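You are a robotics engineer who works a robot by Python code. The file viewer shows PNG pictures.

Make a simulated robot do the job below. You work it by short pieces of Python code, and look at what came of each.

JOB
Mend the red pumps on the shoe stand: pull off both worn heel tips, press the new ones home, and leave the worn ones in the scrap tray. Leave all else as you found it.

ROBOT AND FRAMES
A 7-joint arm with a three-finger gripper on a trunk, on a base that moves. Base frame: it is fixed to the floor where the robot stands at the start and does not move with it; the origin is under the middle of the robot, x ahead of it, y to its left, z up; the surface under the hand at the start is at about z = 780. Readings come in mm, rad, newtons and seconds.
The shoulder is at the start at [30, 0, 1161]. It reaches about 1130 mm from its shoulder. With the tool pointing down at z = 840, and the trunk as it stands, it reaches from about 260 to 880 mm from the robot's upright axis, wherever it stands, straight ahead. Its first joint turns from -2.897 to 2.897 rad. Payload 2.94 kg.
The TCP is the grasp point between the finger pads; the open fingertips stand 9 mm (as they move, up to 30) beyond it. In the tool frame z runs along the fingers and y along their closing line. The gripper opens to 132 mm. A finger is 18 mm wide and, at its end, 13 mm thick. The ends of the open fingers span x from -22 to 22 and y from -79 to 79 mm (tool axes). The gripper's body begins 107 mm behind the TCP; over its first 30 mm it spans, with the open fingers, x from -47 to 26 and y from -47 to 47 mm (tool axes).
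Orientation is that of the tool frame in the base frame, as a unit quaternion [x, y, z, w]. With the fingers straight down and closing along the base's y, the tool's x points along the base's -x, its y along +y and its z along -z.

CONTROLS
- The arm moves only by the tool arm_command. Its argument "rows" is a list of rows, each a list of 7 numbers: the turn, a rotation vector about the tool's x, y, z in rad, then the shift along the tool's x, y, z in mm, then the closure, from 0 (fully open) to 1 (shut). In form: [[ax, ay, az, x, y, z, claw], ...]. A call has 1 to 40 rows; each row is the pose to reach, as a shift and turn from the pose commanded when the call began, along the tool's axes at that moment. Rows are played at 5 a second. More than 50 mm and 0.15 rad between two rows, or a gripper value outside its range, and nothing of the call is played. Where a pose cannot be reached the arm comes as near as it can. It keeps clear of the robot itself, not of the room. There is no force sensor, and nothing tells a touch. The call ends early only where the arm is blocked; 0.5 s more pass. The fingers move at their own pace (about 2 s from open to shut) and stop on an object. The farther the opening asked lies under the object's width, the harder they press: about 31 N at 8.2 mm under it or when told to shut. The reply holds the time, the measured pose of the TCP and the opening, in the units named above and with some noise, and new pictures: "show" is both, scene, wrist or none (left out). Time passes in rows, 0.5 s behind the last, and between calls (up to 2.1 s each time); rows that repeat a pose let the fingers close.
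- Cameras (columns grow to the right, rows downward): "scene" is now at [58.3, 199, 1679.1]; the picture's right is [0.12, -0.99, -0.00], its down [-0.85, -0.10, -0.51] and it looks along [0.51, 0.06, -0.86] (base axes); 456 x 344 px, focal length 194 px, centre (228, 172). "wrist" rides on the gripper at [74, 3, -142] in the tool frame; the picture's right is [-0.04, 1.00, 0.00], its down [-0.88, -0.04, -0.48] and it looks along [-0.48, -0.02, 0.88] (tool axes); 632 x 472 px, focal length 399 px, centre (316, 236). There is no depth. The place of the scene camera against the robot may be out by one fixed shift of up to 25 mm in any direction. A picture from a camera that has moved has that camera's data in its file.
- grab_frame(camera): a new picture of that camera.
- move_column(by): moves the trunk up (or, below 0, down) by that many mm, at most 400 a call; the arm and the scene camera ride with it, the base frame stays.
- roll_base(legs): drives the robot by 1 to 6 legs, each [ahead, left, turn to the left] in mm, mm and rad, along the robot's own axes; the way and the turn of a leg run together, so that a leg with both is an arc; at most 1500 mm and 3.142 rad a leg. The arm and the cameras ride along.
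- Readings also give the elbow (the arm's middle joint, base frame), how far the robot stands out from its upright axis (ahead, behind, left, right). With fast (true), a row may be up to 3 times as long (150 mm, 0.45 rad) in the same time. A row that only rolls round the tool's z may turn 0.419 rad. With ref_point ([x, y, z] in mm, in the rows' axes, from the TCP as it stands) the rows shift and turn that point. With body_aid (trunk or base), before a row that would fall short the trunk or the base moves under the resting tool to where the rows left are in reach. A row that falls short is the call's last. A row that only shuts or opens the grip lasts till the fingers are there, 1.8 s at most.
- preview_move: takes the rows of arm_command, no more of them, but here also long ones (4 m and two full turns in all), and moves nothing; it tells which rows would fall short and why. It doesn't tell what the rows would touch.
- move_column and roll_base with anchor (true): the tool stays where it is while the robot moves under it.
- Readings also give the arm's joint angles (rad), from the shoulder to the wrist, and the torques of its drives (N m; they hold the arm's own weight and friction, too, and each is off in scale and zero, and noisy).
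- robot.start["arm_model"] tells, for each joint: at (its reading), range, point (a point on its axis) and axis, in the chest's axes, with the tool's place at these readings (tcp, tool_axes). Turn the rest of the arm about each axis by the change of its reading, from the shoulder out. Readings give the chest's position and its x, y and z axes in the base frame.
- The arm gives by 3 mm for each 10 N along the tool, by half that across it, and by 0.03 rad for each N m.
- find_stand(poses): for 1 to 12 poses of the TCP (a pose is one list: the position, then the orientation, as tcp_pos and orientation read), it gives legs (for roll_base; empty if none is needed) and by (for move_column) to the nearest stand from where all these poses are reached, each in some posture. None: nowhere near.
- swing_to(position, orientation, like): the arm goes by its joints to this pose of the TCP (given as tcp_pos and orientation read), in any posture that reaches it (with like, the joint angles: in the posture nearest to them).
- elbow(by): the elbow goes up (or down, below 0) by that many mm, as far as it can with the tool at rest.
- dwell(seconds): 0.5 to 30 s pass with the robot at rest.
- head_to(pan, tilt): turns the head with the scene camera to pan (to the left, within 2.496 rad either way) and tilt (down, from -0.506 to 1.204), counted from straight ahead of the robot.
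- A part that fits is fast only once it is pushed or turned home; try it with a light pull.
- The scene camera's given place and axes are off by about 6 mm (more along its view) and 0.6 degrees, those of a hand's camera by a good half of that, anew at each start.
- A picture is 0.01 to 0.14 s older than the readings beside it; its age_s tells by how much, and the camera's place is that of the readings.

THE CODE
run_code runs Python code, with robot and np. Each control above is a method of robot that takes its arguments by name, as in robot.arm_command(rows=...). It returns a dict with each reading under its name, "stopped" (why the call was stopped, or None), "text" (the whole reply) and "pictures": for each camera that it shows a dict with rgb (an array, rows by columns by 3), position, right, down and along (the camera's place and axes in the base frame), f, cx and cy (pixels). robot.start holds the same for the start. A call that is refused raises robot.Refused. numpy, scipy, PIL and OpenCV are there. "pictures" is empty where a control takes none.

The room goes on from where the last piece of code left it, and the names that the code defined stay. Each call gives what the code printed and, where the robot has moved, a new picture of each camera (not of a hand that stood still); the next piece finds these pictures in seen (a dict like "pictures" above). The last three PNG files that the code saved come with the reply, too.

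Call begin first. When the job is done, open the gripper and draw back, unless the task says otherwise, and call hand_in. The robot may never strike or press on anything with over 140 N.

Request:
begin()

```text
The code runs in /workdir/runs/start0.
time: 0.0
tcp_pos: [449.7, -215.9, 1028.4]
orientation: [0.0, 1.0, -0.001, -0.001]
width: 132.1
joint angles: [0.478, 0.037, 0.445, 1.883, 0.002, 0.775, -0.478]
joint torques: [-0.4, -14.81, -25.91, -10.95, 0.21, 0.05, 0.03]
elbow: [159.8, -67.7, 1564.9]
trunk travel left (down, up): [-225.0, 315.0]
robot x, y, heading: [0.8, -3.1, -0.004]
stands out: [515.0, 270.0, 280.0, 304.0]
chest position: [3.4, -1.1, 1160.2]
chest axes: [[1.0, 0.0, -0.0033], [0.0, 1.0, 0.0005], [0.0033, -0.0005, 1.0]]
head pan, tilt: [0.119, 1.033]
at 0 s; pictures: scene, wrist
```

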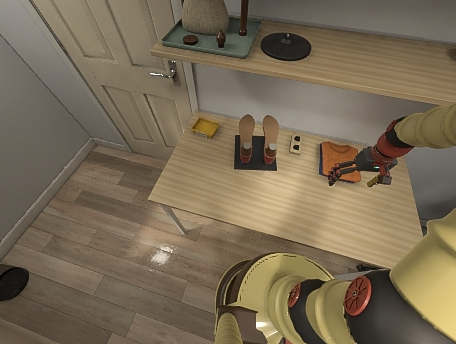

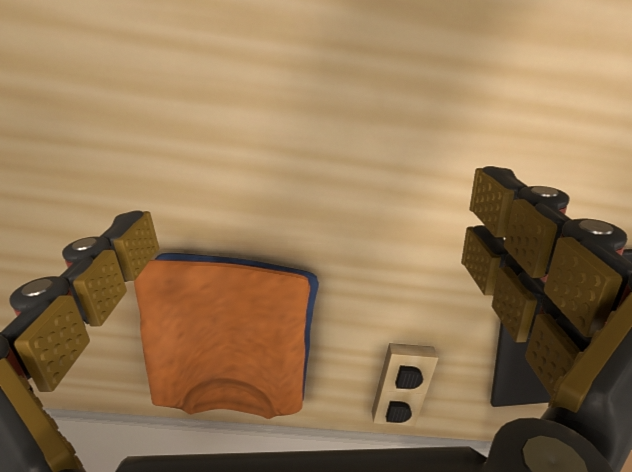

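```python
from PIL import Image
import cv2
s=robot.start
for k,v in s.items():
    if k!='pictures': print(k,v)
for c,p in s['pictures'].items():
    print(c,{k:v for k,v in p.items() if k!='rgb'})
im=Image.fromarray(s['pictures']['scene']['rgb'])
im.crop((170,90,400,210)).resize((1380,720),Image.LANCZOS).save('a.png')
```

```text
stopped None
text time: 0.0
tcp_pos: [449.7, -215.9, 1028.4]
orientation: [0.0, 1.0, -0.001, -0.001]
width: 132.1
joint angles: [0.478, 0.037, 0.445, 1.883, 0.002, 0.775, -0.478]
joint torques: [-0.4, -14.81, -25.91, -10.95, 0.21, 0.05, 0.03]
elbow: [159.8, -67.7, 1564.9]
trunk travel left (down, up): [-225.0, 315.0]
robot x, y, heading: [0.8, -3.1, -0.004]
stands out: [515.0, 270.0, 280.0, 304.0]
chest position: [3.4, -1.1, 1160.2]
chest axes: [[1.0, 0.0, -0.0033], [0.0, 1.0, 0.0005], [0.0033, -0.0005, 1.0]]
head pan, tilt: [0.119, 1.033]
time 0.0
tcp_pos [449.7, -215.9, 1028.4]
orientation [0.0, 1.0, -0.001, -0.001]
width 132.1
joint angles [0.478, 0.037, 0.445, 1.883, 0.002, 0.775, -0.478]
joint torques [-0.4, -14.81, -25.91, -10.95, 0.21, 0.05, 0.03]
elbow [159.8, -67.7, 1564.9]
trunk travel left (down, up) [-225.0, 315.0]
robot x, y, heading [0.8, -3.1, -0.004]
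stands out [515.0, 270.0, 280.0, 304.0]
chest position [3.4, -1.1, 1160.2]
chest axes [[1.0, 0.0, -0.0033], [0.0, 1.0, 0.0005], [0.0033, -0.0005, 1.0]]
head pan, tilt [0.119, 1.033]
arm_model {'at': [0.47735, 0.03665, 0.44454, 1.88338, 0.0014, 0.77493, -0.47839], 'range': [[-2.86234, 2.86234], [-1.46608, 2.05949], [-0.45379, 1.65806], [0.03491, 2.56563], [-2.86234, 2.86234], [-2.00713, 2.00713], [-3.00197, 3.00197]], 'point': [[26.7, 0.5, -176.8], [26.1, 0.6, 1.2], [32.6, -3.1, 224.6], [156.7, -67.5, 404.1], [265.5, -123.7, 339.4], [441.0, -214.2, 139.9], [441.4, -214.2, 69.9]], 'axis': [[0.0033, -0.0005, -1.0], [0.4594, 0.8882, 0.0011], [0.4594, 0.8882, 0.0011], [0.4594, 0.8882, 0.0011], [0.6252, -0.3225, -0.7107], [0.4603, 0.8877, 0.0021], [0.0057, -0.0006, -1.0]], 'slides': [False, False, False, False, False, False, False], 'tcp': [442.5, -214.4, -128.1], 'tool_axes': [[-1.0, 0.0, -0.0057], [0.0, 1.0, -0.0006], [0.0057, -0.0006, -1.0]]}
scene {'position': array([  58.3,  199. , 1679.1]), 'right': array([ 1.186e-01, -9.929e-01, -9.000e-04]), 'down': array([-0.8549, -0.1016, -0.5087]), 'along': array([ 0.5051,  0.0611, -0.8609]), 'f': 193.6, 'cx': 228.0, 'cy': 172.0, 'age_s': 0.027}
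wrist {'position': array([ 375.9, -211.5, 1168.4]), 'right': array([ 4.330e-02,  9.991e-01, -3.000e-04]), 'down': array([ 0.8799, -0.0381,  0.4737]), 'along': array([ 0.4732, -0.0207, -0.8807]), 'f': 399.0, 'cx': 316.0, 'cy': 236.0, 'age_s': 0.038}
at 0 s; pictures: a.png
```

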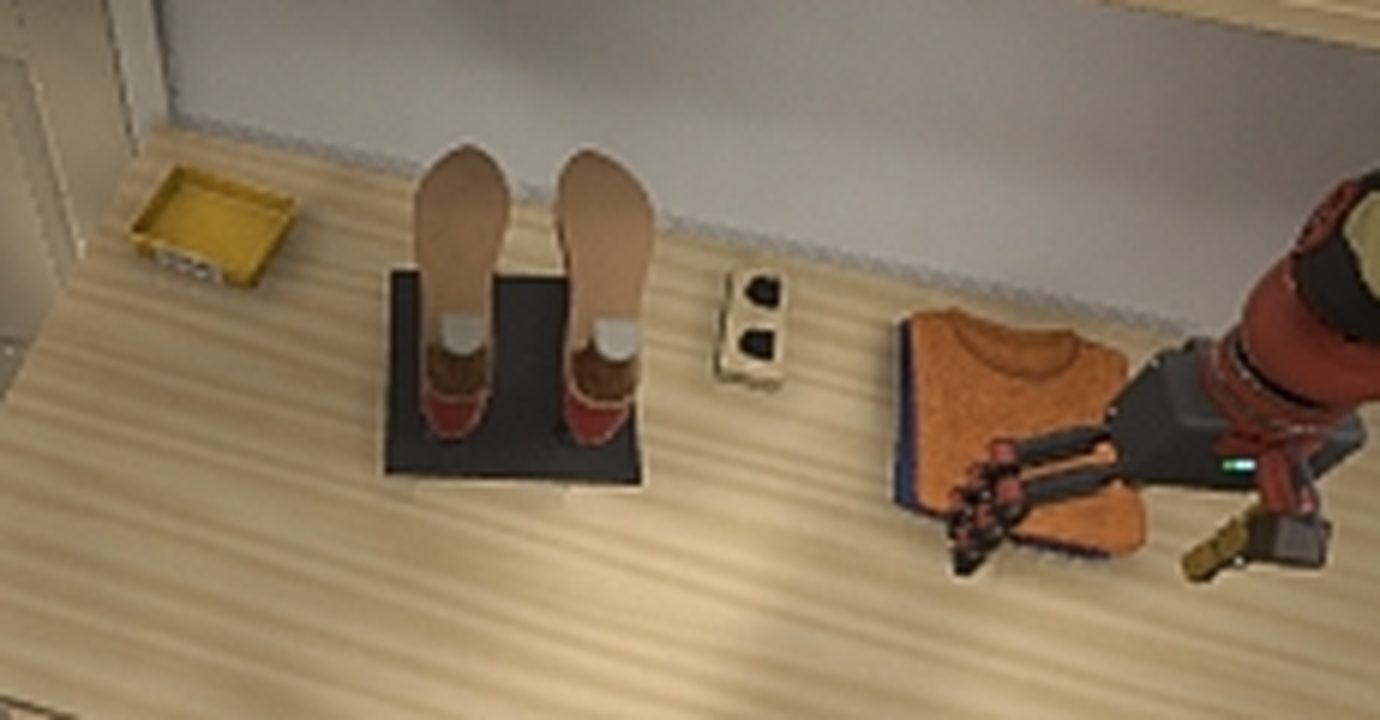

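```python
from scipy.spatial.transform import Rotation as Rot
np.set_printoptions(precision=3,suppress=True,linewidth=150)
def ray(p,u,v):
    d=p['along']+p['right']*(u-p['cx'])/p['f']+p['down']*(v-p['cy'])/p['f']
    return np.array(p['position'],float),d/np.linalg.norm(d)
def onz(p,u,v,z):
    o,d=ray(p,u,v); return o+d*(z-o[2])/d[2]
def proj(p,X):
    d=np.array(X,float)-p['position']; z=d@p['along']
    return np.array([p['cx']+p['f']*(d@p['right'])/z,p['cy']+p['f']*(d@p['down'])/z])
def tri(obs):
    A=np.zeros((3,3));b=np.zeros(3)
    for p,u,v in obs:
        o,d=ray(p,u,v);M=np.eye(3)-np.outer(d,d);A+=M;b+=M@o
    X=np.linalg.solve(A,b)
    return X,[np.round(proj(p,X)-[u,v],1) for p,u,v in obs]
S0=s['pictures']['scene'];W0=s['pictures']['wrist']
def c(u,v): return (170+u/6,90+v/6)
for n,(u,v) in dict(tray=(215,225),standBL=(390,272),standFL=(385,472),standFR=(640,485),tipA=(763,290),tipB=(757,343),wallL=(160,125),wallR=(1200,340)).items():
    print(n,onz(S0,*c(u,v),780))
for n,(u,v) in dict(wornL=(462,333),wornR=(615,340)).items():
    for z in (900,950,1000): print(n,onz(S0,*c(u,v),z))
print(tri([(S0,*c(763,290)),(W0,399,411)]))
print(tri([(S0,*c(757,343)),(W0,409,377)]))
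for z in (1200,1300,1400): print(onz(S0,150,52,z),onz(S0,440,103,z))
print(onz(S0,148,198,780),onz(S0,360,261,780))
```

```text
tray [889.901 438.485 780.   ]
standBL [847.702 251.261 780.   ]
standFL [610.732 231.942 780.   ]
standFR [624.195   2.134 780.   ]
tipA [ 868.25  -122.079  780.   ]
tipB [ 799.885 -112.161  780.   ]
wallL [1029.288  525.096  780.   ]
wallR [ 854.441 -540.493  780.   ]
wornL [682.242 176.911 900.   ]
wornL [642.2   178.328 950.   ]
wornL [ 602.157  179.746 1000.   ]
wornR [690.008  48.161 900.   ]
wornR [649.467  57.841 950.   ]
wornR [ 608.926   67.522 1000.   ]
(array([ 855.045, -116.977,  795.898]), [array([ 0.1, -0.2]), array([ 0.2, -0.7])])
(array([ 788.702, -107.511,  795.749]), [array([ 0.1, -0.3]), array([ 0.3, -1.2])])
[ 925.78   659.541 1200.   ] [ 719.781 -497.885 1200.   ]
[ 744.716  563.415 1300.   ] [ 581.714 -352.428 1300.   ]
[ 563.651  467.289 1400.   ] [ 443.646 -206.971 1400.   ]
[388.652 642.086 780.   ] [ 216.683 -344.862  780.   ]
at 0 s; pictures: none, as the robot has not moved
```

```python
im.crop((130,0,456,130)).resize((1304,520),Image.LANCZOS).save('a.png')
for z in (1200,1250,1300): print(z,onz(S0,262,20,z),onz(S0,440,43,z), onz(S0,150,52,z),onz(S0,440,103,z))
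```

```text
1200 [1300.64  164.23 1200.  ] [1161.95  -679.137 1200.   ] [ 925.78   659.541 1200.   ] [ 719.781 -497.885 1200.   ]
1250 [1170.986  167.859 1250.   ] [1046.771 -587.493 1250.   ] [ 835.248  611.478 1250.   ] [ 650.747 -425.157 1250.   ]
1300 [1041.333  171.488 1300.   ] [ 931.591 -495.848 1300.   ] [ 744.716  563.415 1300.   ] [ 581.714 -352.428 1300.   ]
at 0 s; pictures: a.png
```

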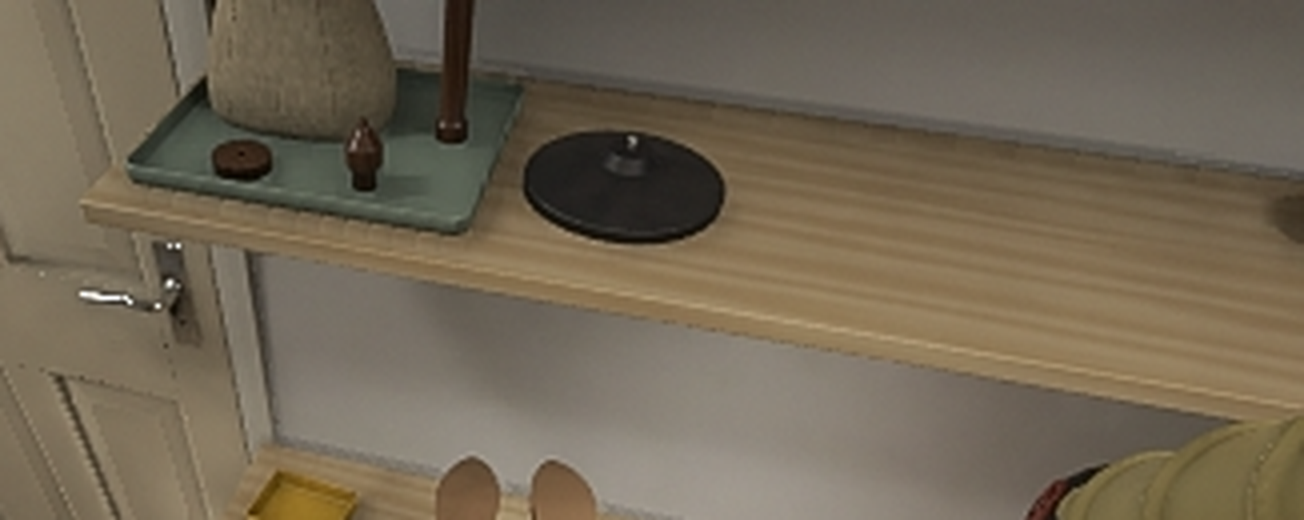

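```python
def brief(r):
    print('t',r['time'],'pos',r['tcp_pos'],'q',r['orientation'],'w',r['width'],'stopped',r['stopped'])
    print('  j',r['joint angles'],'tq',r['joint torques'],'elbow',r['elbow'])
r=robot.move_column(by=-180,anchor=True)
print(r['text'])
r=robot.head_to(pan=0.1,tilt=0.75)
S1=r['pictures']['scene']
Image.fromarray(S1['rgb']).resize((1368,1032),Image.LANCZOS).save('a.png')
print({k:v for k,v in S1.items() if k!='rgb'})
```

```text
time: 3.7
tcp_pos: [448.6, -214.9, 1028.5]
orientation: [0.0, 1.0, -0.001, -0.001]
width: 132.1
joint angles: [0.476, -0.091, 0.316, 1.73, 0.0, 1.187, -0.478]
joint torques: [0.14, -12.7, -25.25, -14.31, 0.31, 0.17, 0.01]
elbow: [90.0, -29.3, 1411.9]
trunk travel left (down, up): [-45.0, 495.0]
robot x, y, heading: [0.8, -3.1, -0.004]
stands out: [509.0, 270.0, 280.0, 304.0]
chest position: [2.0, -0.7, 982.9]
chest axes: [[1.0, 0.0, -0.0029], [0.0, 1.0, 0.0003], [0.0029, -0.0003, 1.0]]
head pan, tilt: [0.119, 1.033]
{'position': array([  79.3,  200. , 1527.7]), 'right': array([ 0.1  , -0.995, -0.001]), 'down': array([-0.682, -0.068, -0.728]), 'along': array([ 0.724,  0.073, -0.685]), 'f': 193.6, 'cx': 228.0, 'cy': 172.0, 'age_s': 0.025}
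at 5 s; pictures: scene, wrist, a.png
```

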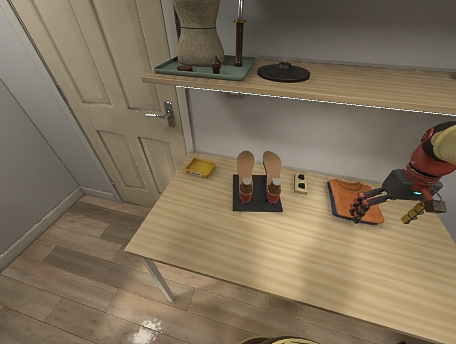

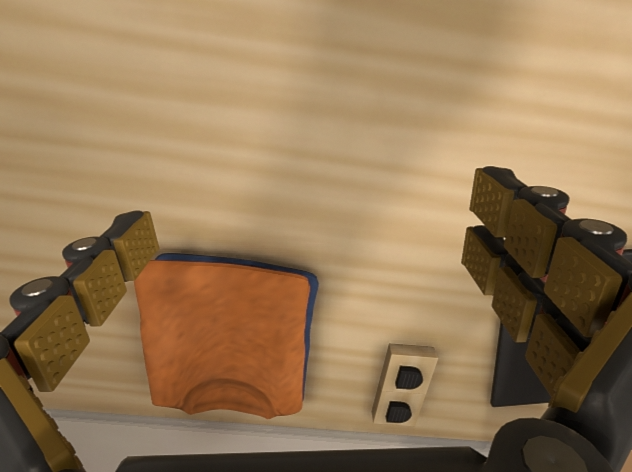

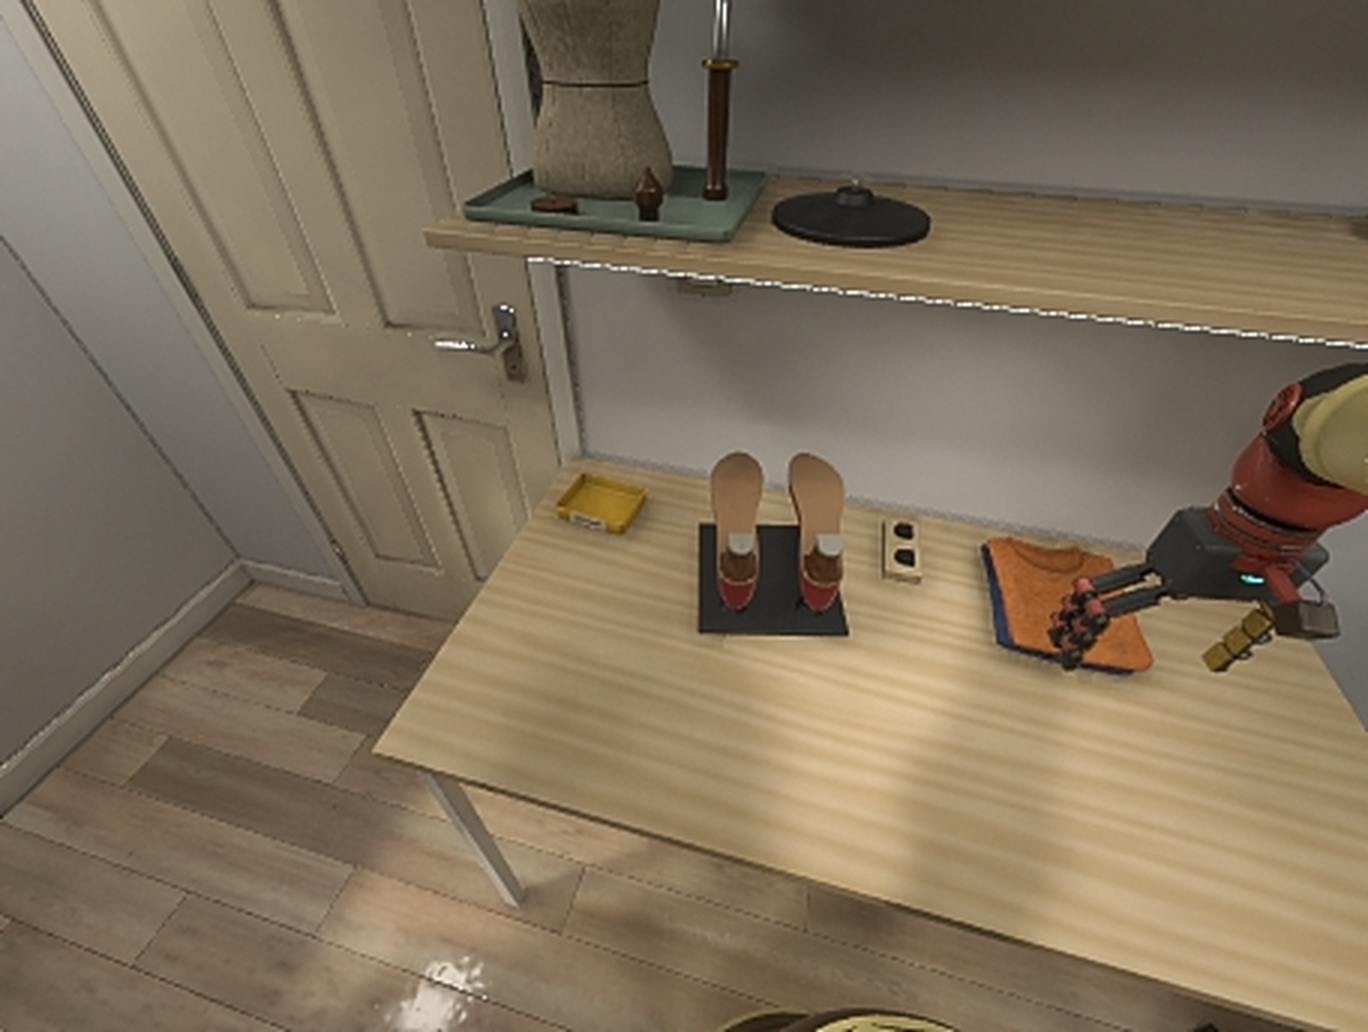

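```python
print('shelf corner top',tri([(S0,130+83/4,203/4),(S1,425/3,231/3)]))
print('shelf corner bot',tri([(S0,130+86/4,222/4),(S1,428/3,247/3)]))
print('wornL',tri([(S0,*c(462,333)),(S1,741/3,543/3)]))
print('wornR',tri([(S0,*c(615,340)),(S1,828/3,544/3)]))
last=r
def pose(r): return np.array(r['tcp_pos'],float),Rot.from_quat(r['orientation'])
RD=Rot.from_quat([0,1,0,0])
def ori(yaw=0,pitch=0):
    # yaw deg about base z; pitch deg: fingers lean forward (+x)
    return Rot.from_euler('z',yaw,degrees=True)*Rot.from_euler('y',-pitch,degrees=True)*RD
cmdP,cmdR=pose(last); claw=0.0
def mkrows(P,R,cl,step=30,astep=0.1,hold=0):
    dp=cmdR.inv().apply(np.array(P,float)-cmdP); rv=(cmdR.inv()*R).as_rotvec()
    n=int(max(1,np.ceil(np.linalg.norm(dp)/step),np.ceil(np.linalg.norm(rv)/astep)))
    rows=[[*map(float,rv*(i+1)/n),*map(float,dp*(i+1)/n),float(cl)] for i in range(n)]
    return rows+[rows[-1]]*hold
def go(P=None,R=None,cl=None,step=30,astep=0.1,hold=0,show='none',q=False):
    global cmdP,cmdR,claw,last
    P=cmdP if P is None else np.array(P,float); R=cmdR if R is None else R; cl=claw if cl is None else cl
    rows=mkrows(P,R,cl,step,astep,hold)
    r=robot.arm_command(rows=rows,show=show); last=r; claw=cl
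    if r['stopped']:
        print('STOP',r['text']); cmdP,cmdR=pose(r)
    else: cmdP,cmdR=P.copy(),R
    if not q:
        p,Rm=pose(r)
        print('pos',p,'err',p-P,'rot err',(Rm*R.inv()).as_rotvec(),'w',r['width'],'elb',r['elbow'],'tq',r['joint torques'])
    return r
def shot(cam='wrist'):
    r=robot.grab_frame(camera=cam); return r['pictures'][cam]
def zoom(p,box,k,name):
    Image.fromarray(p['rgb']).crop(box).resize(((box[2]-box[0])*k,(box[3]-box[1])*k),Image.BICUBIC).save(name)
print(robot.preview_move(rows=mkrows([480,115,1030],ori(),0))['text'])
```

```text
shelf corner top (array([ 706.828,  539.771, 1325.035]), [array([-0.1,  0. ]), array([ 0.2, -0.1])])
shelf corner bot (array([ 710.605,  544.189, 1307.253]), [array([-0.,  0.]), array([ 0., -0.])])
wornL (array([636.09 , 178.329, 957.61 ]), [array([ 0., -0.]), array([-0., -0.])])
wornR (array([633.797,  62.369, 969.608]), [array([-0.2, -0.1]), array([0.2, 0. ])])
every row is in reach
at 5 s; pictures: scene, wrist
```

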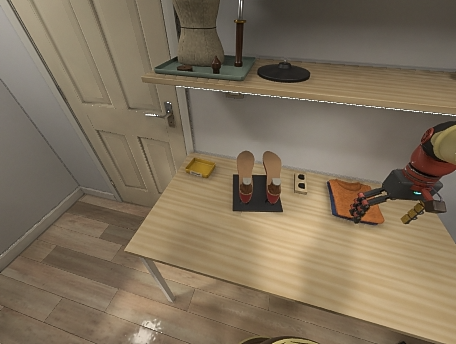

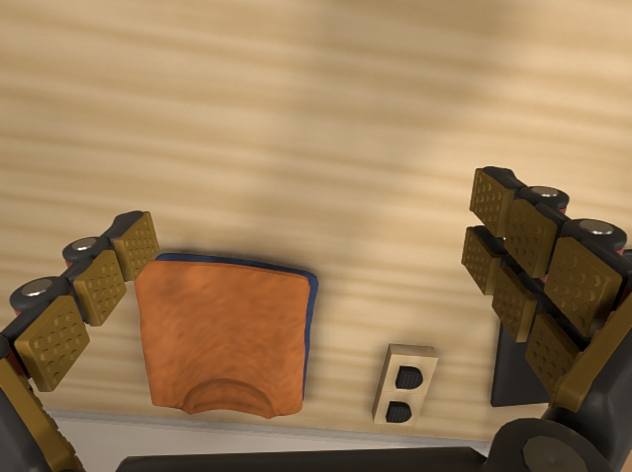

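```python
r=go([480,115,1020],ori())
r=robot.elbow(by=-120); print(r['text'])
W1=shot(); print({k:v for k,v in W1.items() if k!='rgb'})
```

```text
pos [ 478.8  113.2 1024.6] err [-1.2 -1.8  4.6] rot err [-0.002  0.002  0.   ] w 132.1 elb [92.8, 14.7, 1415.1] tq [-0.09, -12.48, -25.29, -13.96, 0.34, 0.04, 0.02]
time: 10.2
tcp_pos: [478.9, 113.2, 1024.4]
orientation: [0.0, 1.0, -0.001, -0.001]
width: 132.1
joint angles: [-0.246, -0.12, 0.309, 1.717, 0.0, 1.232, 0.246]
joint torques: [-0.42, -12.46, -25.23, -14.4, 0.26, -0.03, 0.03]
elbow: [85.7, 11.9, 1392.3]
trunk travel left (down, up): [-45.0, 495.0]
robot x, y, heading: [0.8, -3.1, -0.004]
stands out: [532.0, 270.0, 282.0, 270.0]
chest position: [2.0, 2.0, 956.2]
chest axes: [[1.0, 0.0, -0.003], [0.0, 1.0, -0.0016], [0.003, 0.0016, 1.0]]
head pan, tilt: [0.099, 0.752]
{'position': array([ 407. ,  117.8, 1166.2]), 'right': array([ 0.044,  0.999, -0.001]), 'down': array([ 0.879, -0.039,  0.475]), 'along': array([ 0.474, -0.022, -0.88 ]), 'f': 399.0, 'cx': 316.0, 'cy': 236.0, 'age_s': 0.025}
at 10 s; pictures: scene, wrist
```

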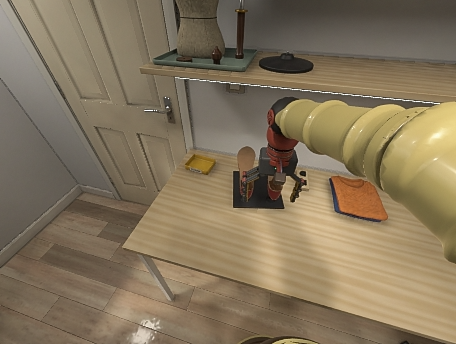

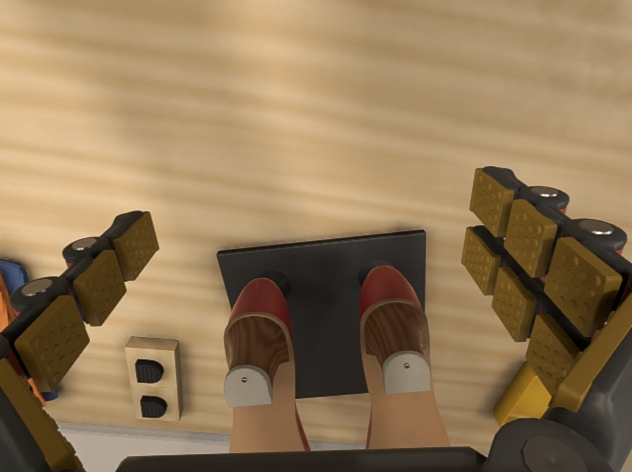

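```python
zoom(W1,(200,260,460,430),5,'a.png')
cmdP,cmdR=pose(robot.dwell(seconds=0.5)); cmdR=ori()
r=go([520,120,975],ori(0,25))
W2=shot()
zoom(W2,(150,150,490,400),4,'b.png')
```

```text
pos [521.5 122.2 974.1] err [ 1.5  2.2 -0.9] rot err [0.002 0.007 0.   ] w 132.1 elb [41.4, 6.8, 1386.9] tq [-0.83, -10.41, -24.92, -14.46, -0.08, -1.41, 0.04]
at 12 s; pictures: scene, wrist, a.png, b.png
```

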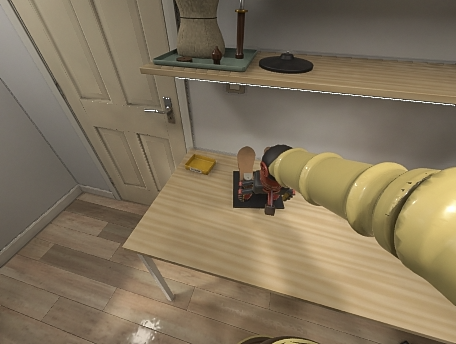

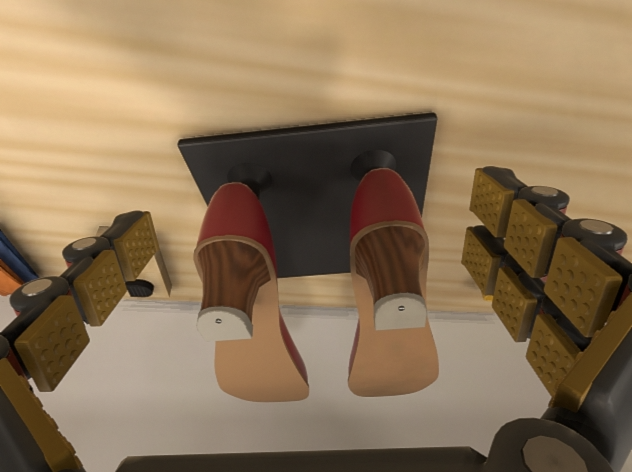

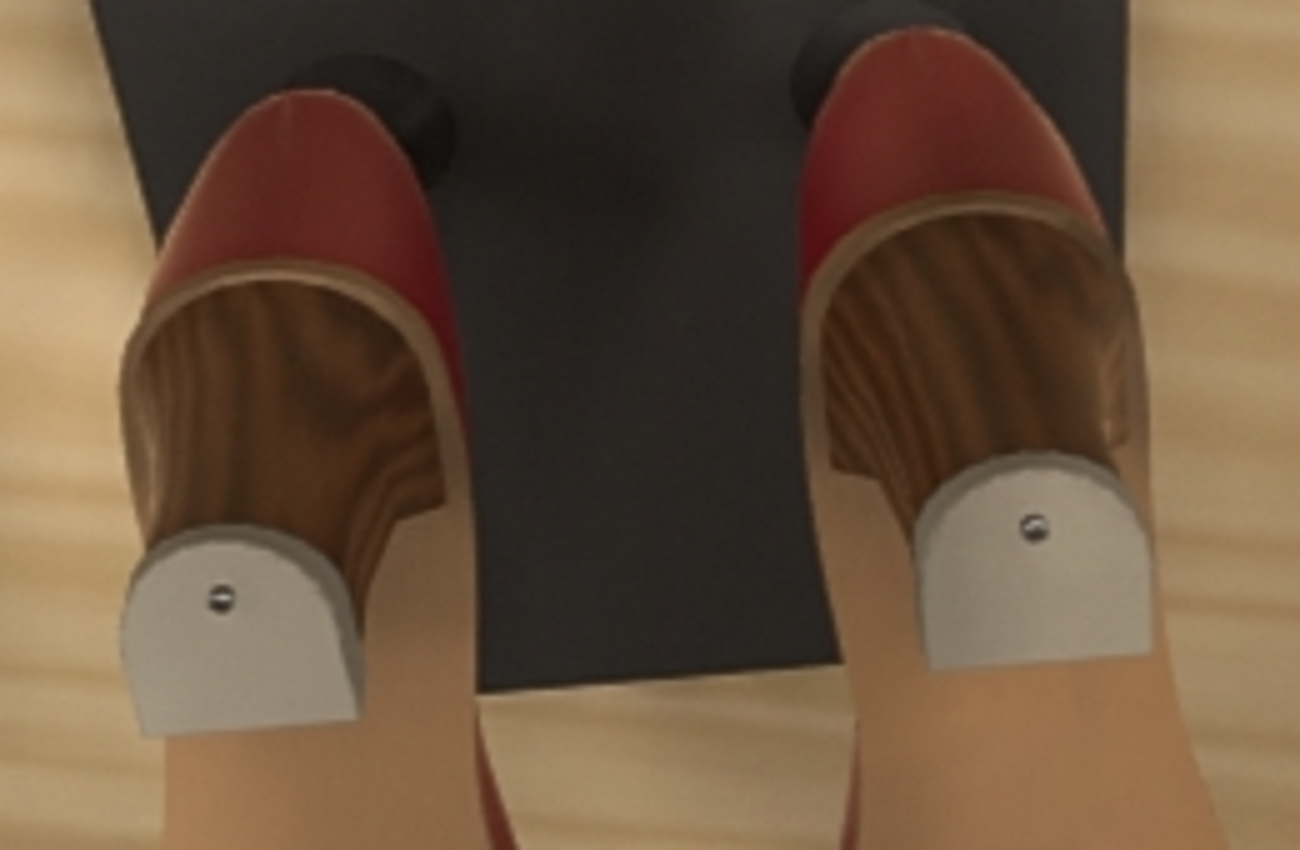

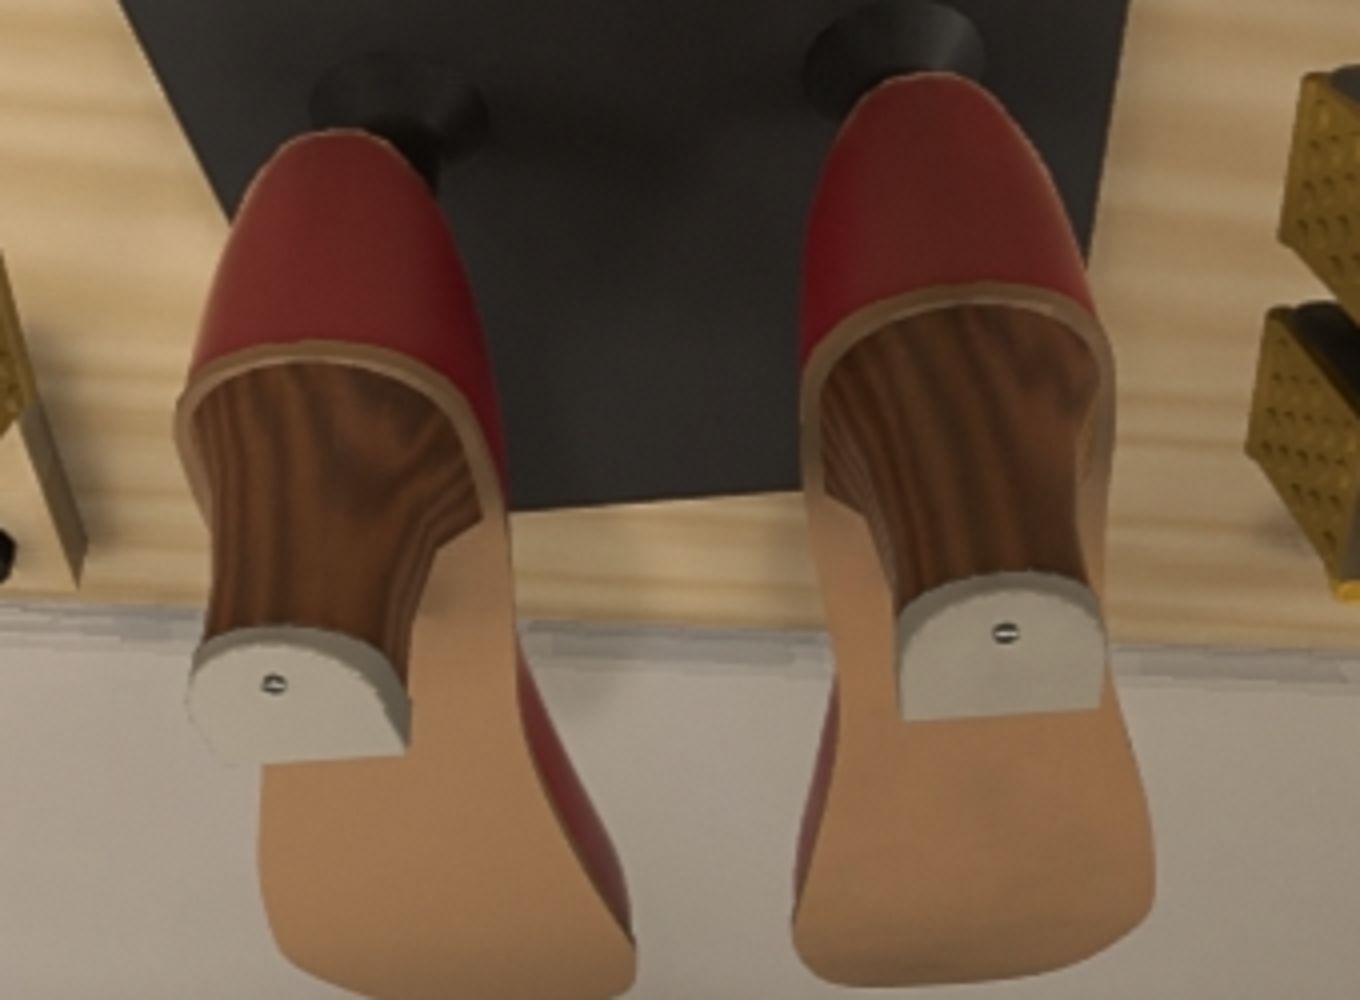

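```python
a=lambda u,v:(200+u/5-0.0,260+v/5)
b=lambda u,v:(150+u/4,150+v/4)
for n,p1,p2 in [('Rpin',(221,599),(273,685)),('Lpin',(1034,527),(1005,633)),('Rc1',(143,738),(222,767)),('Rc2',(358,719),(407,755)),('Lc1',(929,670),(903,721)),('Lc2',(1151,654),(1101,708))]:
    print(n,tri([(W1,*a(*p1)),(W2,*b(*p2))]))
print('stand',tri([(W1,217.5,252),(W2,178,142)]),tri([(W1,426,231),(W2,437,114)]))
r=go([570,120,985],ori(0,45))
W3=shot()
zoom(W3,(120,120,520,400),3,'b.png')
```

```text
Rpin (array([639.066,  53.635, 955.954]), [array([-0.5, -0.1]), array([0.5, 0.1])])
Lpin (array([629.89 , 173.832, 955.745]), [array([ 0.1, -0. ]), array([-0.1, -0. ])])
Rc1 (array([664.613,  38.862, 959.432]), [array([-0.4, -0.1]), array([0.5, 0. ])])
Rc2 (array([661.628,  72.39 , 959.615]), [array([-0.2, -0.1]), array([0.3, 0. ])])
Lc1 (array([654.962, 159.06 , 959.368]), [array([ 0.1, -0. ]), array([-0.1, -0. ])])
Lc2 (array([653.412, 192.465, 958.946]), [array([ 0.6, -0.1]), array([-0.6, -0. ])])
stand (array([627.791,  -2.014, 784.56 ]), [array([-0.3, -0.1]), array([0.3, 0.1])]) (array([615.454, 229.551, 777.4  ]), [array([ 0.2, -0.1]), array([-0.2,  0. ])])
pos [571.9 123.2 984.4] err [ 1.9  3.2 -0.6] rot err [-0.001  0.004  0.002] w 132.1 elb [28.7, 0.9, 1370.0] tq [-0.97, -9.4, -26.85, -15.26, -0.2, -1.48, 0.07]
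at 13 s; pictures: scene, wrist, b.png
```

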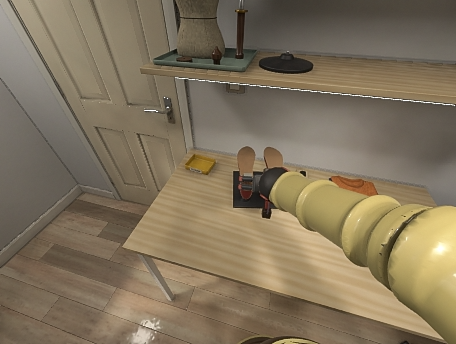

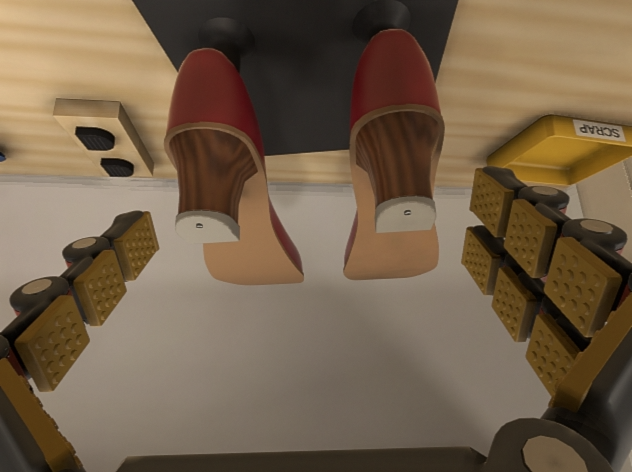

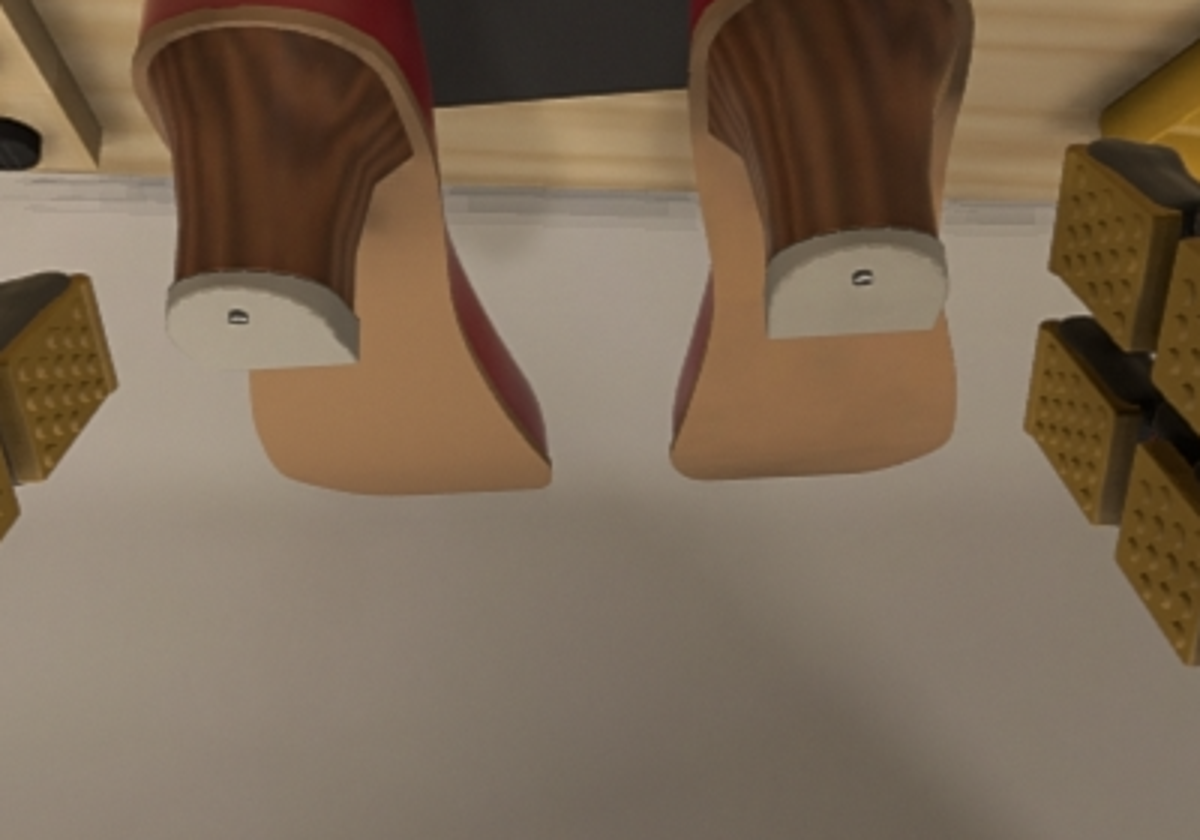

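```python
cc=lambda u,v:(120+u/3,120+v/3)
for n,p1,p2,p3 in [('Rpin',(221,599),(273,685),(238,317)),('Lpin',(1034,527),(1005,633),(862,278)),('Rc2',(358,719),(407,755),(359,362)),('Lc1',(929,670),(903,721),(770,339))]:
    print(n,tri([(W1,*a(*p1)),(W2,*b(*p2)),(W3,*cc(*p3))]))
go([550,0,1015],ori(0,45))
print(robot.preview_move(rows=mkrows([620,-15,968],ori(70,58),0))['text'])
```

```text
Rpin (array([636.813,  53.94 , 957.617]), [array([-0.8, -0.5]), array([-0.1,  0.9]), array([ 1.2, -0.6])])
Lpin (array([627.793, 173.175, 957.51 ]), [array([-0.2, -0.2]), array([-0.2,  1. ]), array([ 0.6, -0.9])])
Rc2 (array([659.839,  72.524, 960.839]), [array([-0.5, -0.3]), array([-0.1,  0.7]), array([ 0.7, -0.5])])
Lc1 (array([652.584, 158.586, 961.119]), [array([-0.1, -0.3]), array([-0.2,  1. ]), array([ 0.4, -0.8])])
pos [ 551.8    3.4 1013.3] err [ 1.8  3.4 -1.7] rot err [-0.001  0.001  0.002] w 132.1 elb [-9.8, -1.0, 1393.7] tq [-0.89, -7.6, -22.19, -15.39, 0.65, -2.24, -0.04]
every row is in reach
at 15 s; pictures: scene, wrist
```

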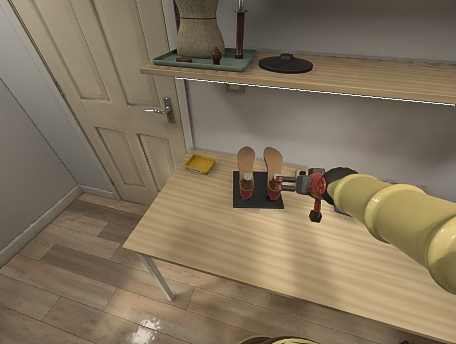

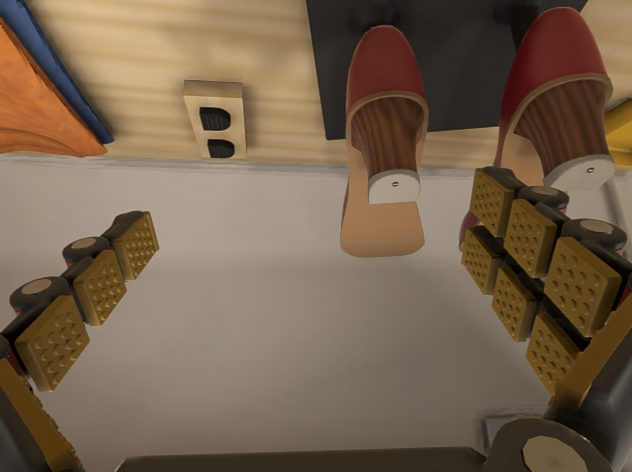

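```python
W4=shot()
go([570,-50,1010],ori(70,58))
go([618,-22,970],ori(70,58))
W5=shot()
zoom(W5,(216,160,416,310),6,'b.png')
print({k:v for k,v in W5.items() if k!='rgb'})
```

```text
pos [ 571.6  -48.2 1008.8] err [ 1.6  1.8 -1.2] rot err [-0.001  0.005  0.   ] w 132.1 elb [161.8, -73.2, 1325.4] tq [-0.25, -15.84, -30.45, -12.35, 1.96, 1.48, 0.13]
pos [617.8 -19.1 968.1] err [-0.2  2.9 -1.9] rot err [ 0.001 -0.003  0.001] w 132.1 elb [200.7, -82.2, 1303.7] tq [-0.38, -16.89, -31.14, -12.53, 1.99, 1.43, 0.14]
{'position': array([ 558.9, -168.4,  979.7]), 'right': array([-0.931,  0.363,  0.035]), 'down': array([0.054, 0.043, 0.998]), 'along': array([ 0.361,  0.931, -0.06 ]), 'f': 399.0, 'cx': 316.0, 'cy': 236.0, 'age_s': 0.052}
at 20 s; pictures: scene, wrist, b.png
```

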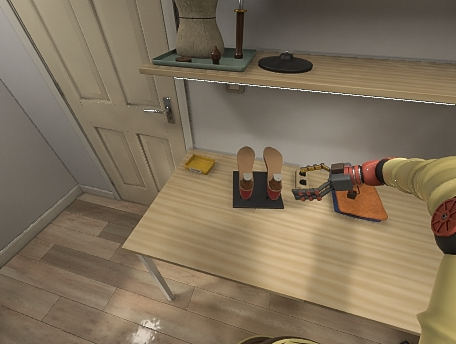

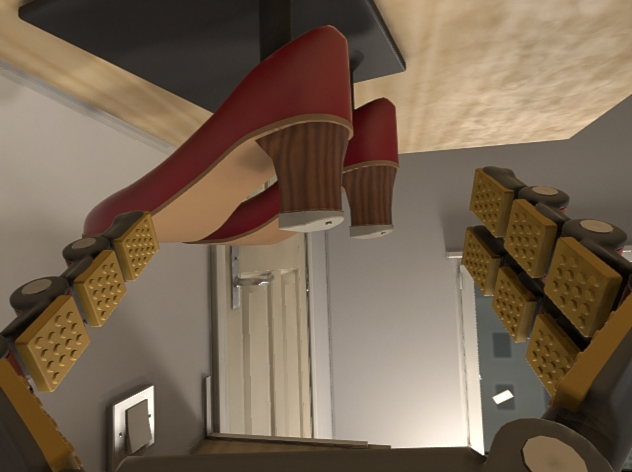

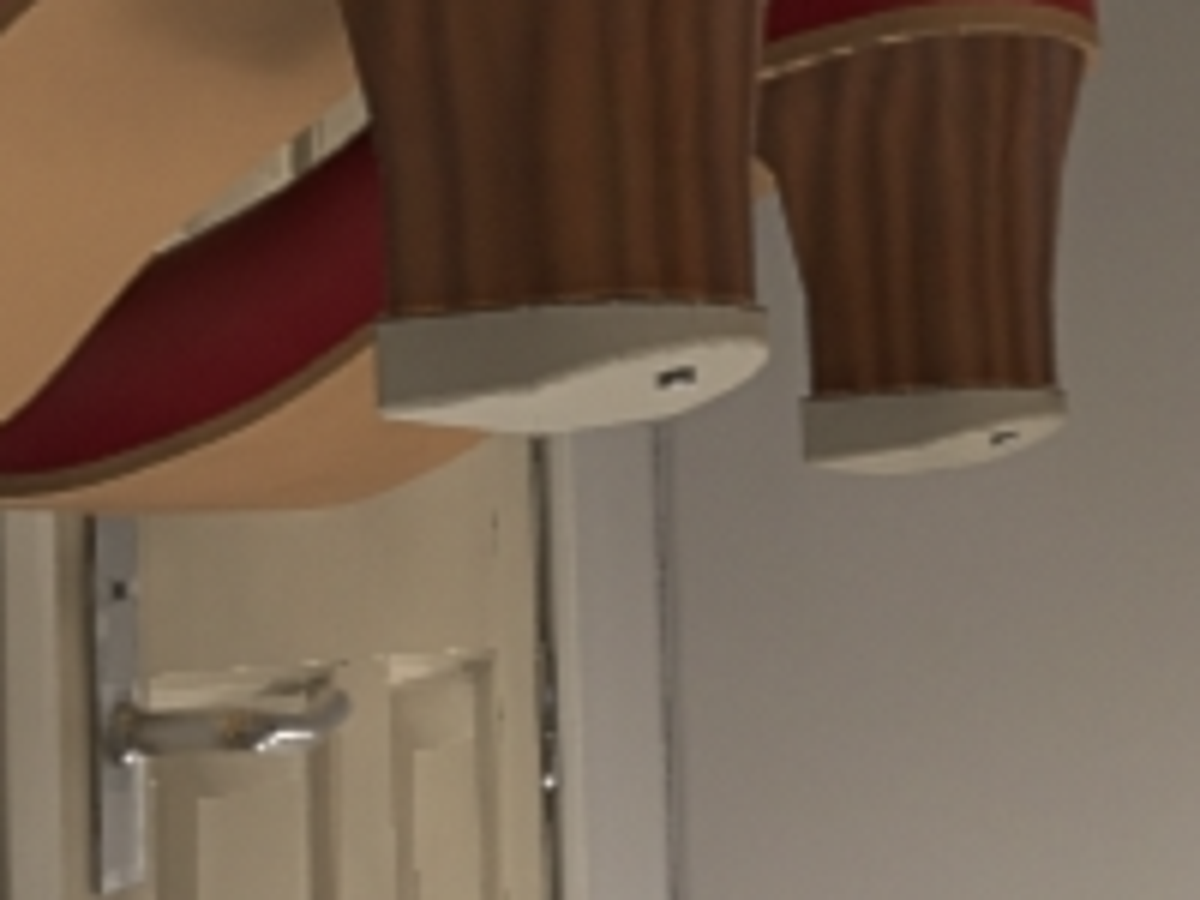

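```python
go([590,-60,1060],ori(60,70))
go([590,-60,1150],ori(50,88))
W6=shot(); Image.fromarray(W6['rgb'][::-1,::-1]).resize((1264,944),Image.BICUBIC).save('a.png')
go([720,-130,1180],ori(60,88))
W7=shot(); Image.fromarray(W7['rgb'][::-1,::-1]).resize((1264,944),Image.BICUBIC).save('b.png')
for p in (W6,W7): print({k:v for k,v in p.items() if k!='rgb'})
```

```text
pos [ 590.1  -57.9 1056.4] err [ 0.1  2.1 -3.6] rot err [ 0.007 -0.     0.   ] w 132.1 elb [145.7, -73.8, 1326.0] tq [0.2, -14.99, -30.35, -12.7, 2.06, 1.54, 0.18]
pos [ 594.4  -57.2 1146.3] err [ 4.4  2.8 -3.7] rot err [-0.002  0.005 -0.002] w 132.1 elb [107.3, -51.8, 1340.4] tq [-0.67, -12.31, -29.15, -13.54, 2.33, 1.83, 0.12]
pos [ 722.  -129.1 1176.7] err [ 2.   0.9 -3.3] rot err [ 0.002 -0.003  0.005] w 132.1 elb [241.8, -139.4, 1281.7] tq [0.07, -21.61, -33.36, -13.99, 2.52, 1.03, 0.13]
{'position': array([ 497. , -166.4, 1078.3]), 'right': array([-0.763,  0.645,  0.046]), 'down': array([-0.254, -0.363,  0.897]), 'along': array([0.595, 0.672, 0.44 ]), 'f': 399.0, 'cx': 316.0, 'cy': 236.0, 'age_s': 0.055}
{'position': array([ 646.3, -253.1, 1106.7]), 'right': array([-0.865,  0.499,  0.042]), 'down': array([-0.192, -0.407,  0.893]), 'along': array([0.463, 0.765, 0.448]), 'f': 399.0, 'cx': 316.0, 'cy': 236.0, 'age_s': 0.04}
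at 24 s; pictures: scene, wrist, a.png, b.png
```

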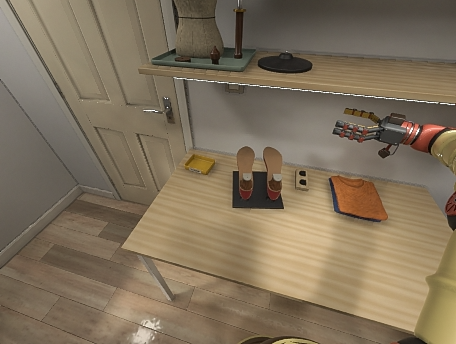

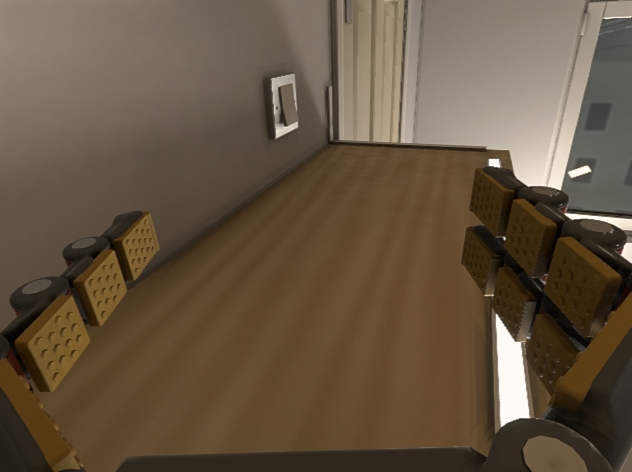

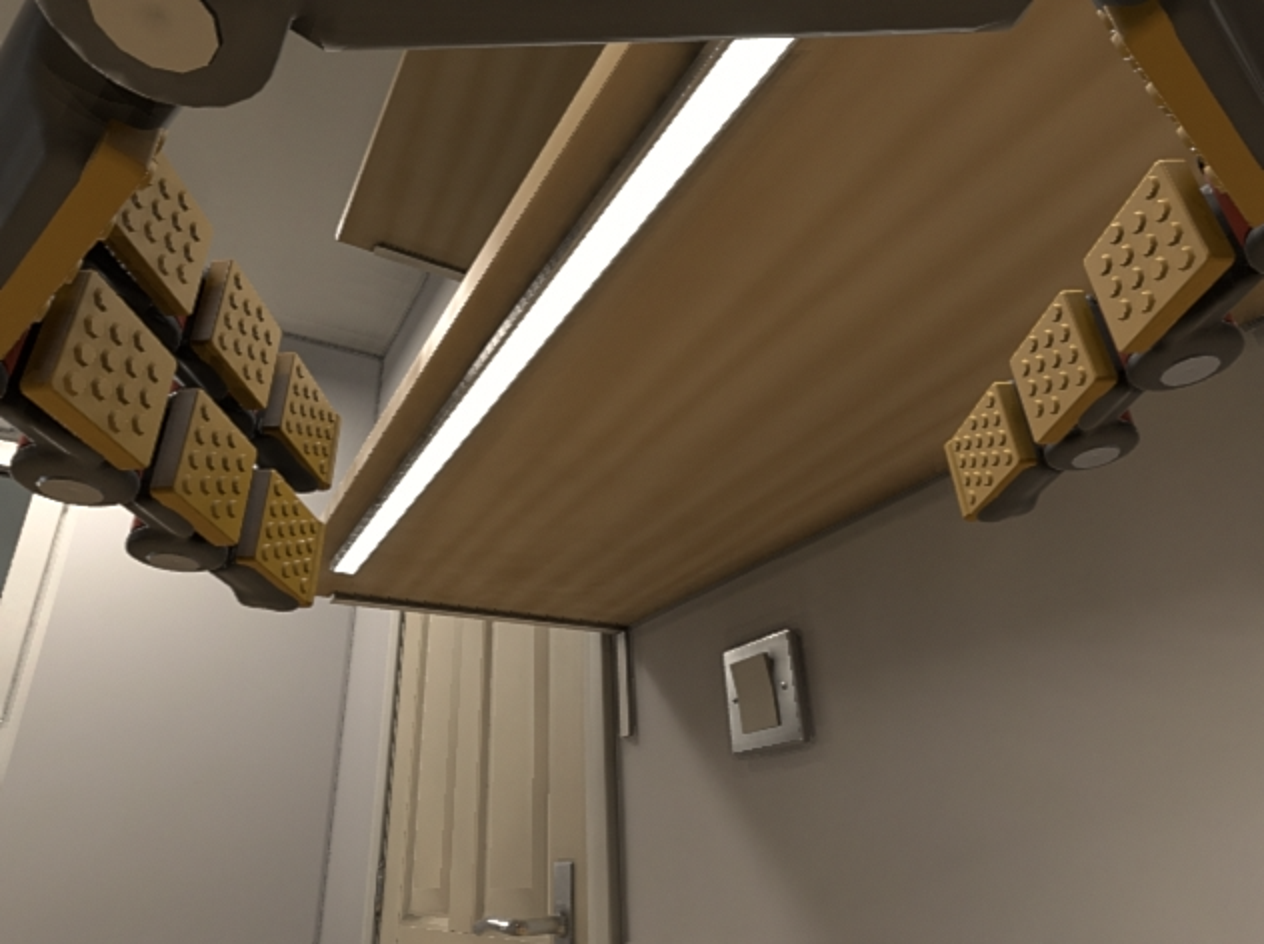

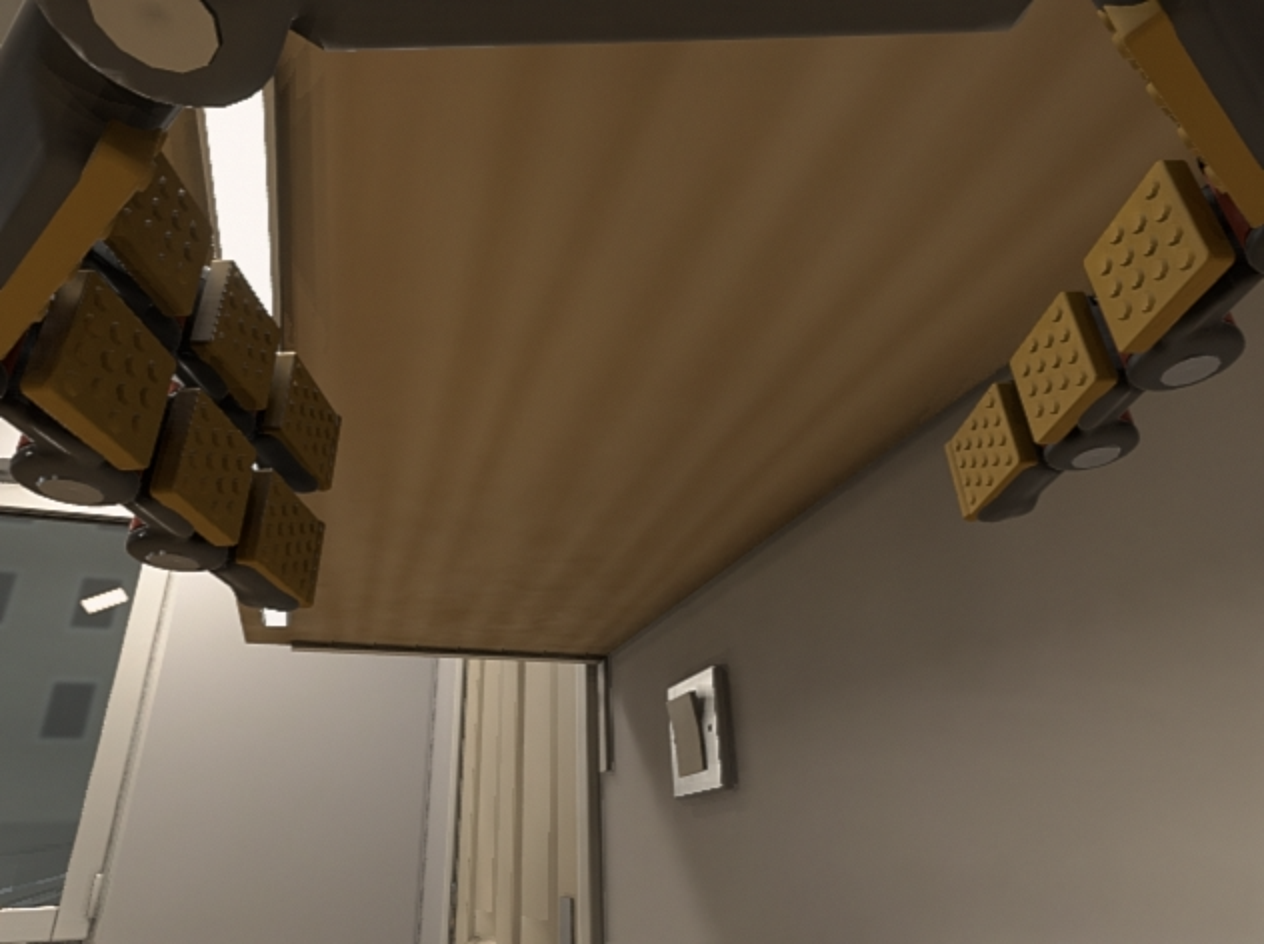

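```python
f=lambda u,v:(632-u/2,472-v/2)
def plane(p,a,b):
    o,d1=ray(p,*a);_,d2=ray(p,*b);n=np.cross(d1,d2);n/=np.linalg.norm(n);return n,n@o
def line_at(pl1,pl2,y):
    return np.linalg.solve(np.array([pl1[0],pl2[0],[0,1,0]]),[pl1[1],pl2[1],y])
p1=plane(W6,f(762,38),f(343,571));p2=plane(W7,f(235,110),f(275,620))
for y in (-100,54,174,400): print('led',line_at(p1,p2,y))
print('led end',tri([(W6,*f(343,572)),(W7,*f(275,626))]))
for z in (1305,1310): print('edge',onz(W6,*f(628,45),z),onz(W6,*f(330,530),z),onz(W7,*f(246,642),z))
go([700,-130,1000],ori(30,50))
go([720,-110,900],ori(0,15))
W8=shot(); zoom(W8,(216,200,416,400),5,'a.png')
```

```text
led [ 630.385 -100.    1294.719]
led [ 655.958   54.    1295.624]
led [ 675.884  174.    1296.33 ]
led [ 713.413  400.    1297.659]
led end (array([ 719.416,  436.889, 1296.842]), [array([-0. ,  0.1]), array([-0. , -0.1])])
edge [ 609.257  -47.857 1305.   ] [ 684.782  378.297 1305.   ] [ 707.258  527.256 1305.   ]
edge [ 611.733  -45.243 1310.   ] [ 688.923  390.31  1310.   ] [ 708.795  546.932 1310.   ]
pos [ 700.1 -129.6  999.6] err [ 0.1  0.4 -0.4] rot err [ 0.001 -0.002 -0.003] w 132.1 elb [169.5, -68.9, 1333.6] tq [-0.17, -17.08, -32.63, -14.7, 1.54, 0.36, 0.14]
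pos [ 719.8 -108.9  898.2] err [-0.2  1.1 -1.8] rot err [ 0.002 -0.003  0.   ] w 132.1 elb [260.7, -41.8, 1315.1] tq [-1.32, -21.31, -32.81, -14.58, 0.41, -0.94, 0.02]
at 29 s; pictures: scene, wrist, a.png
```

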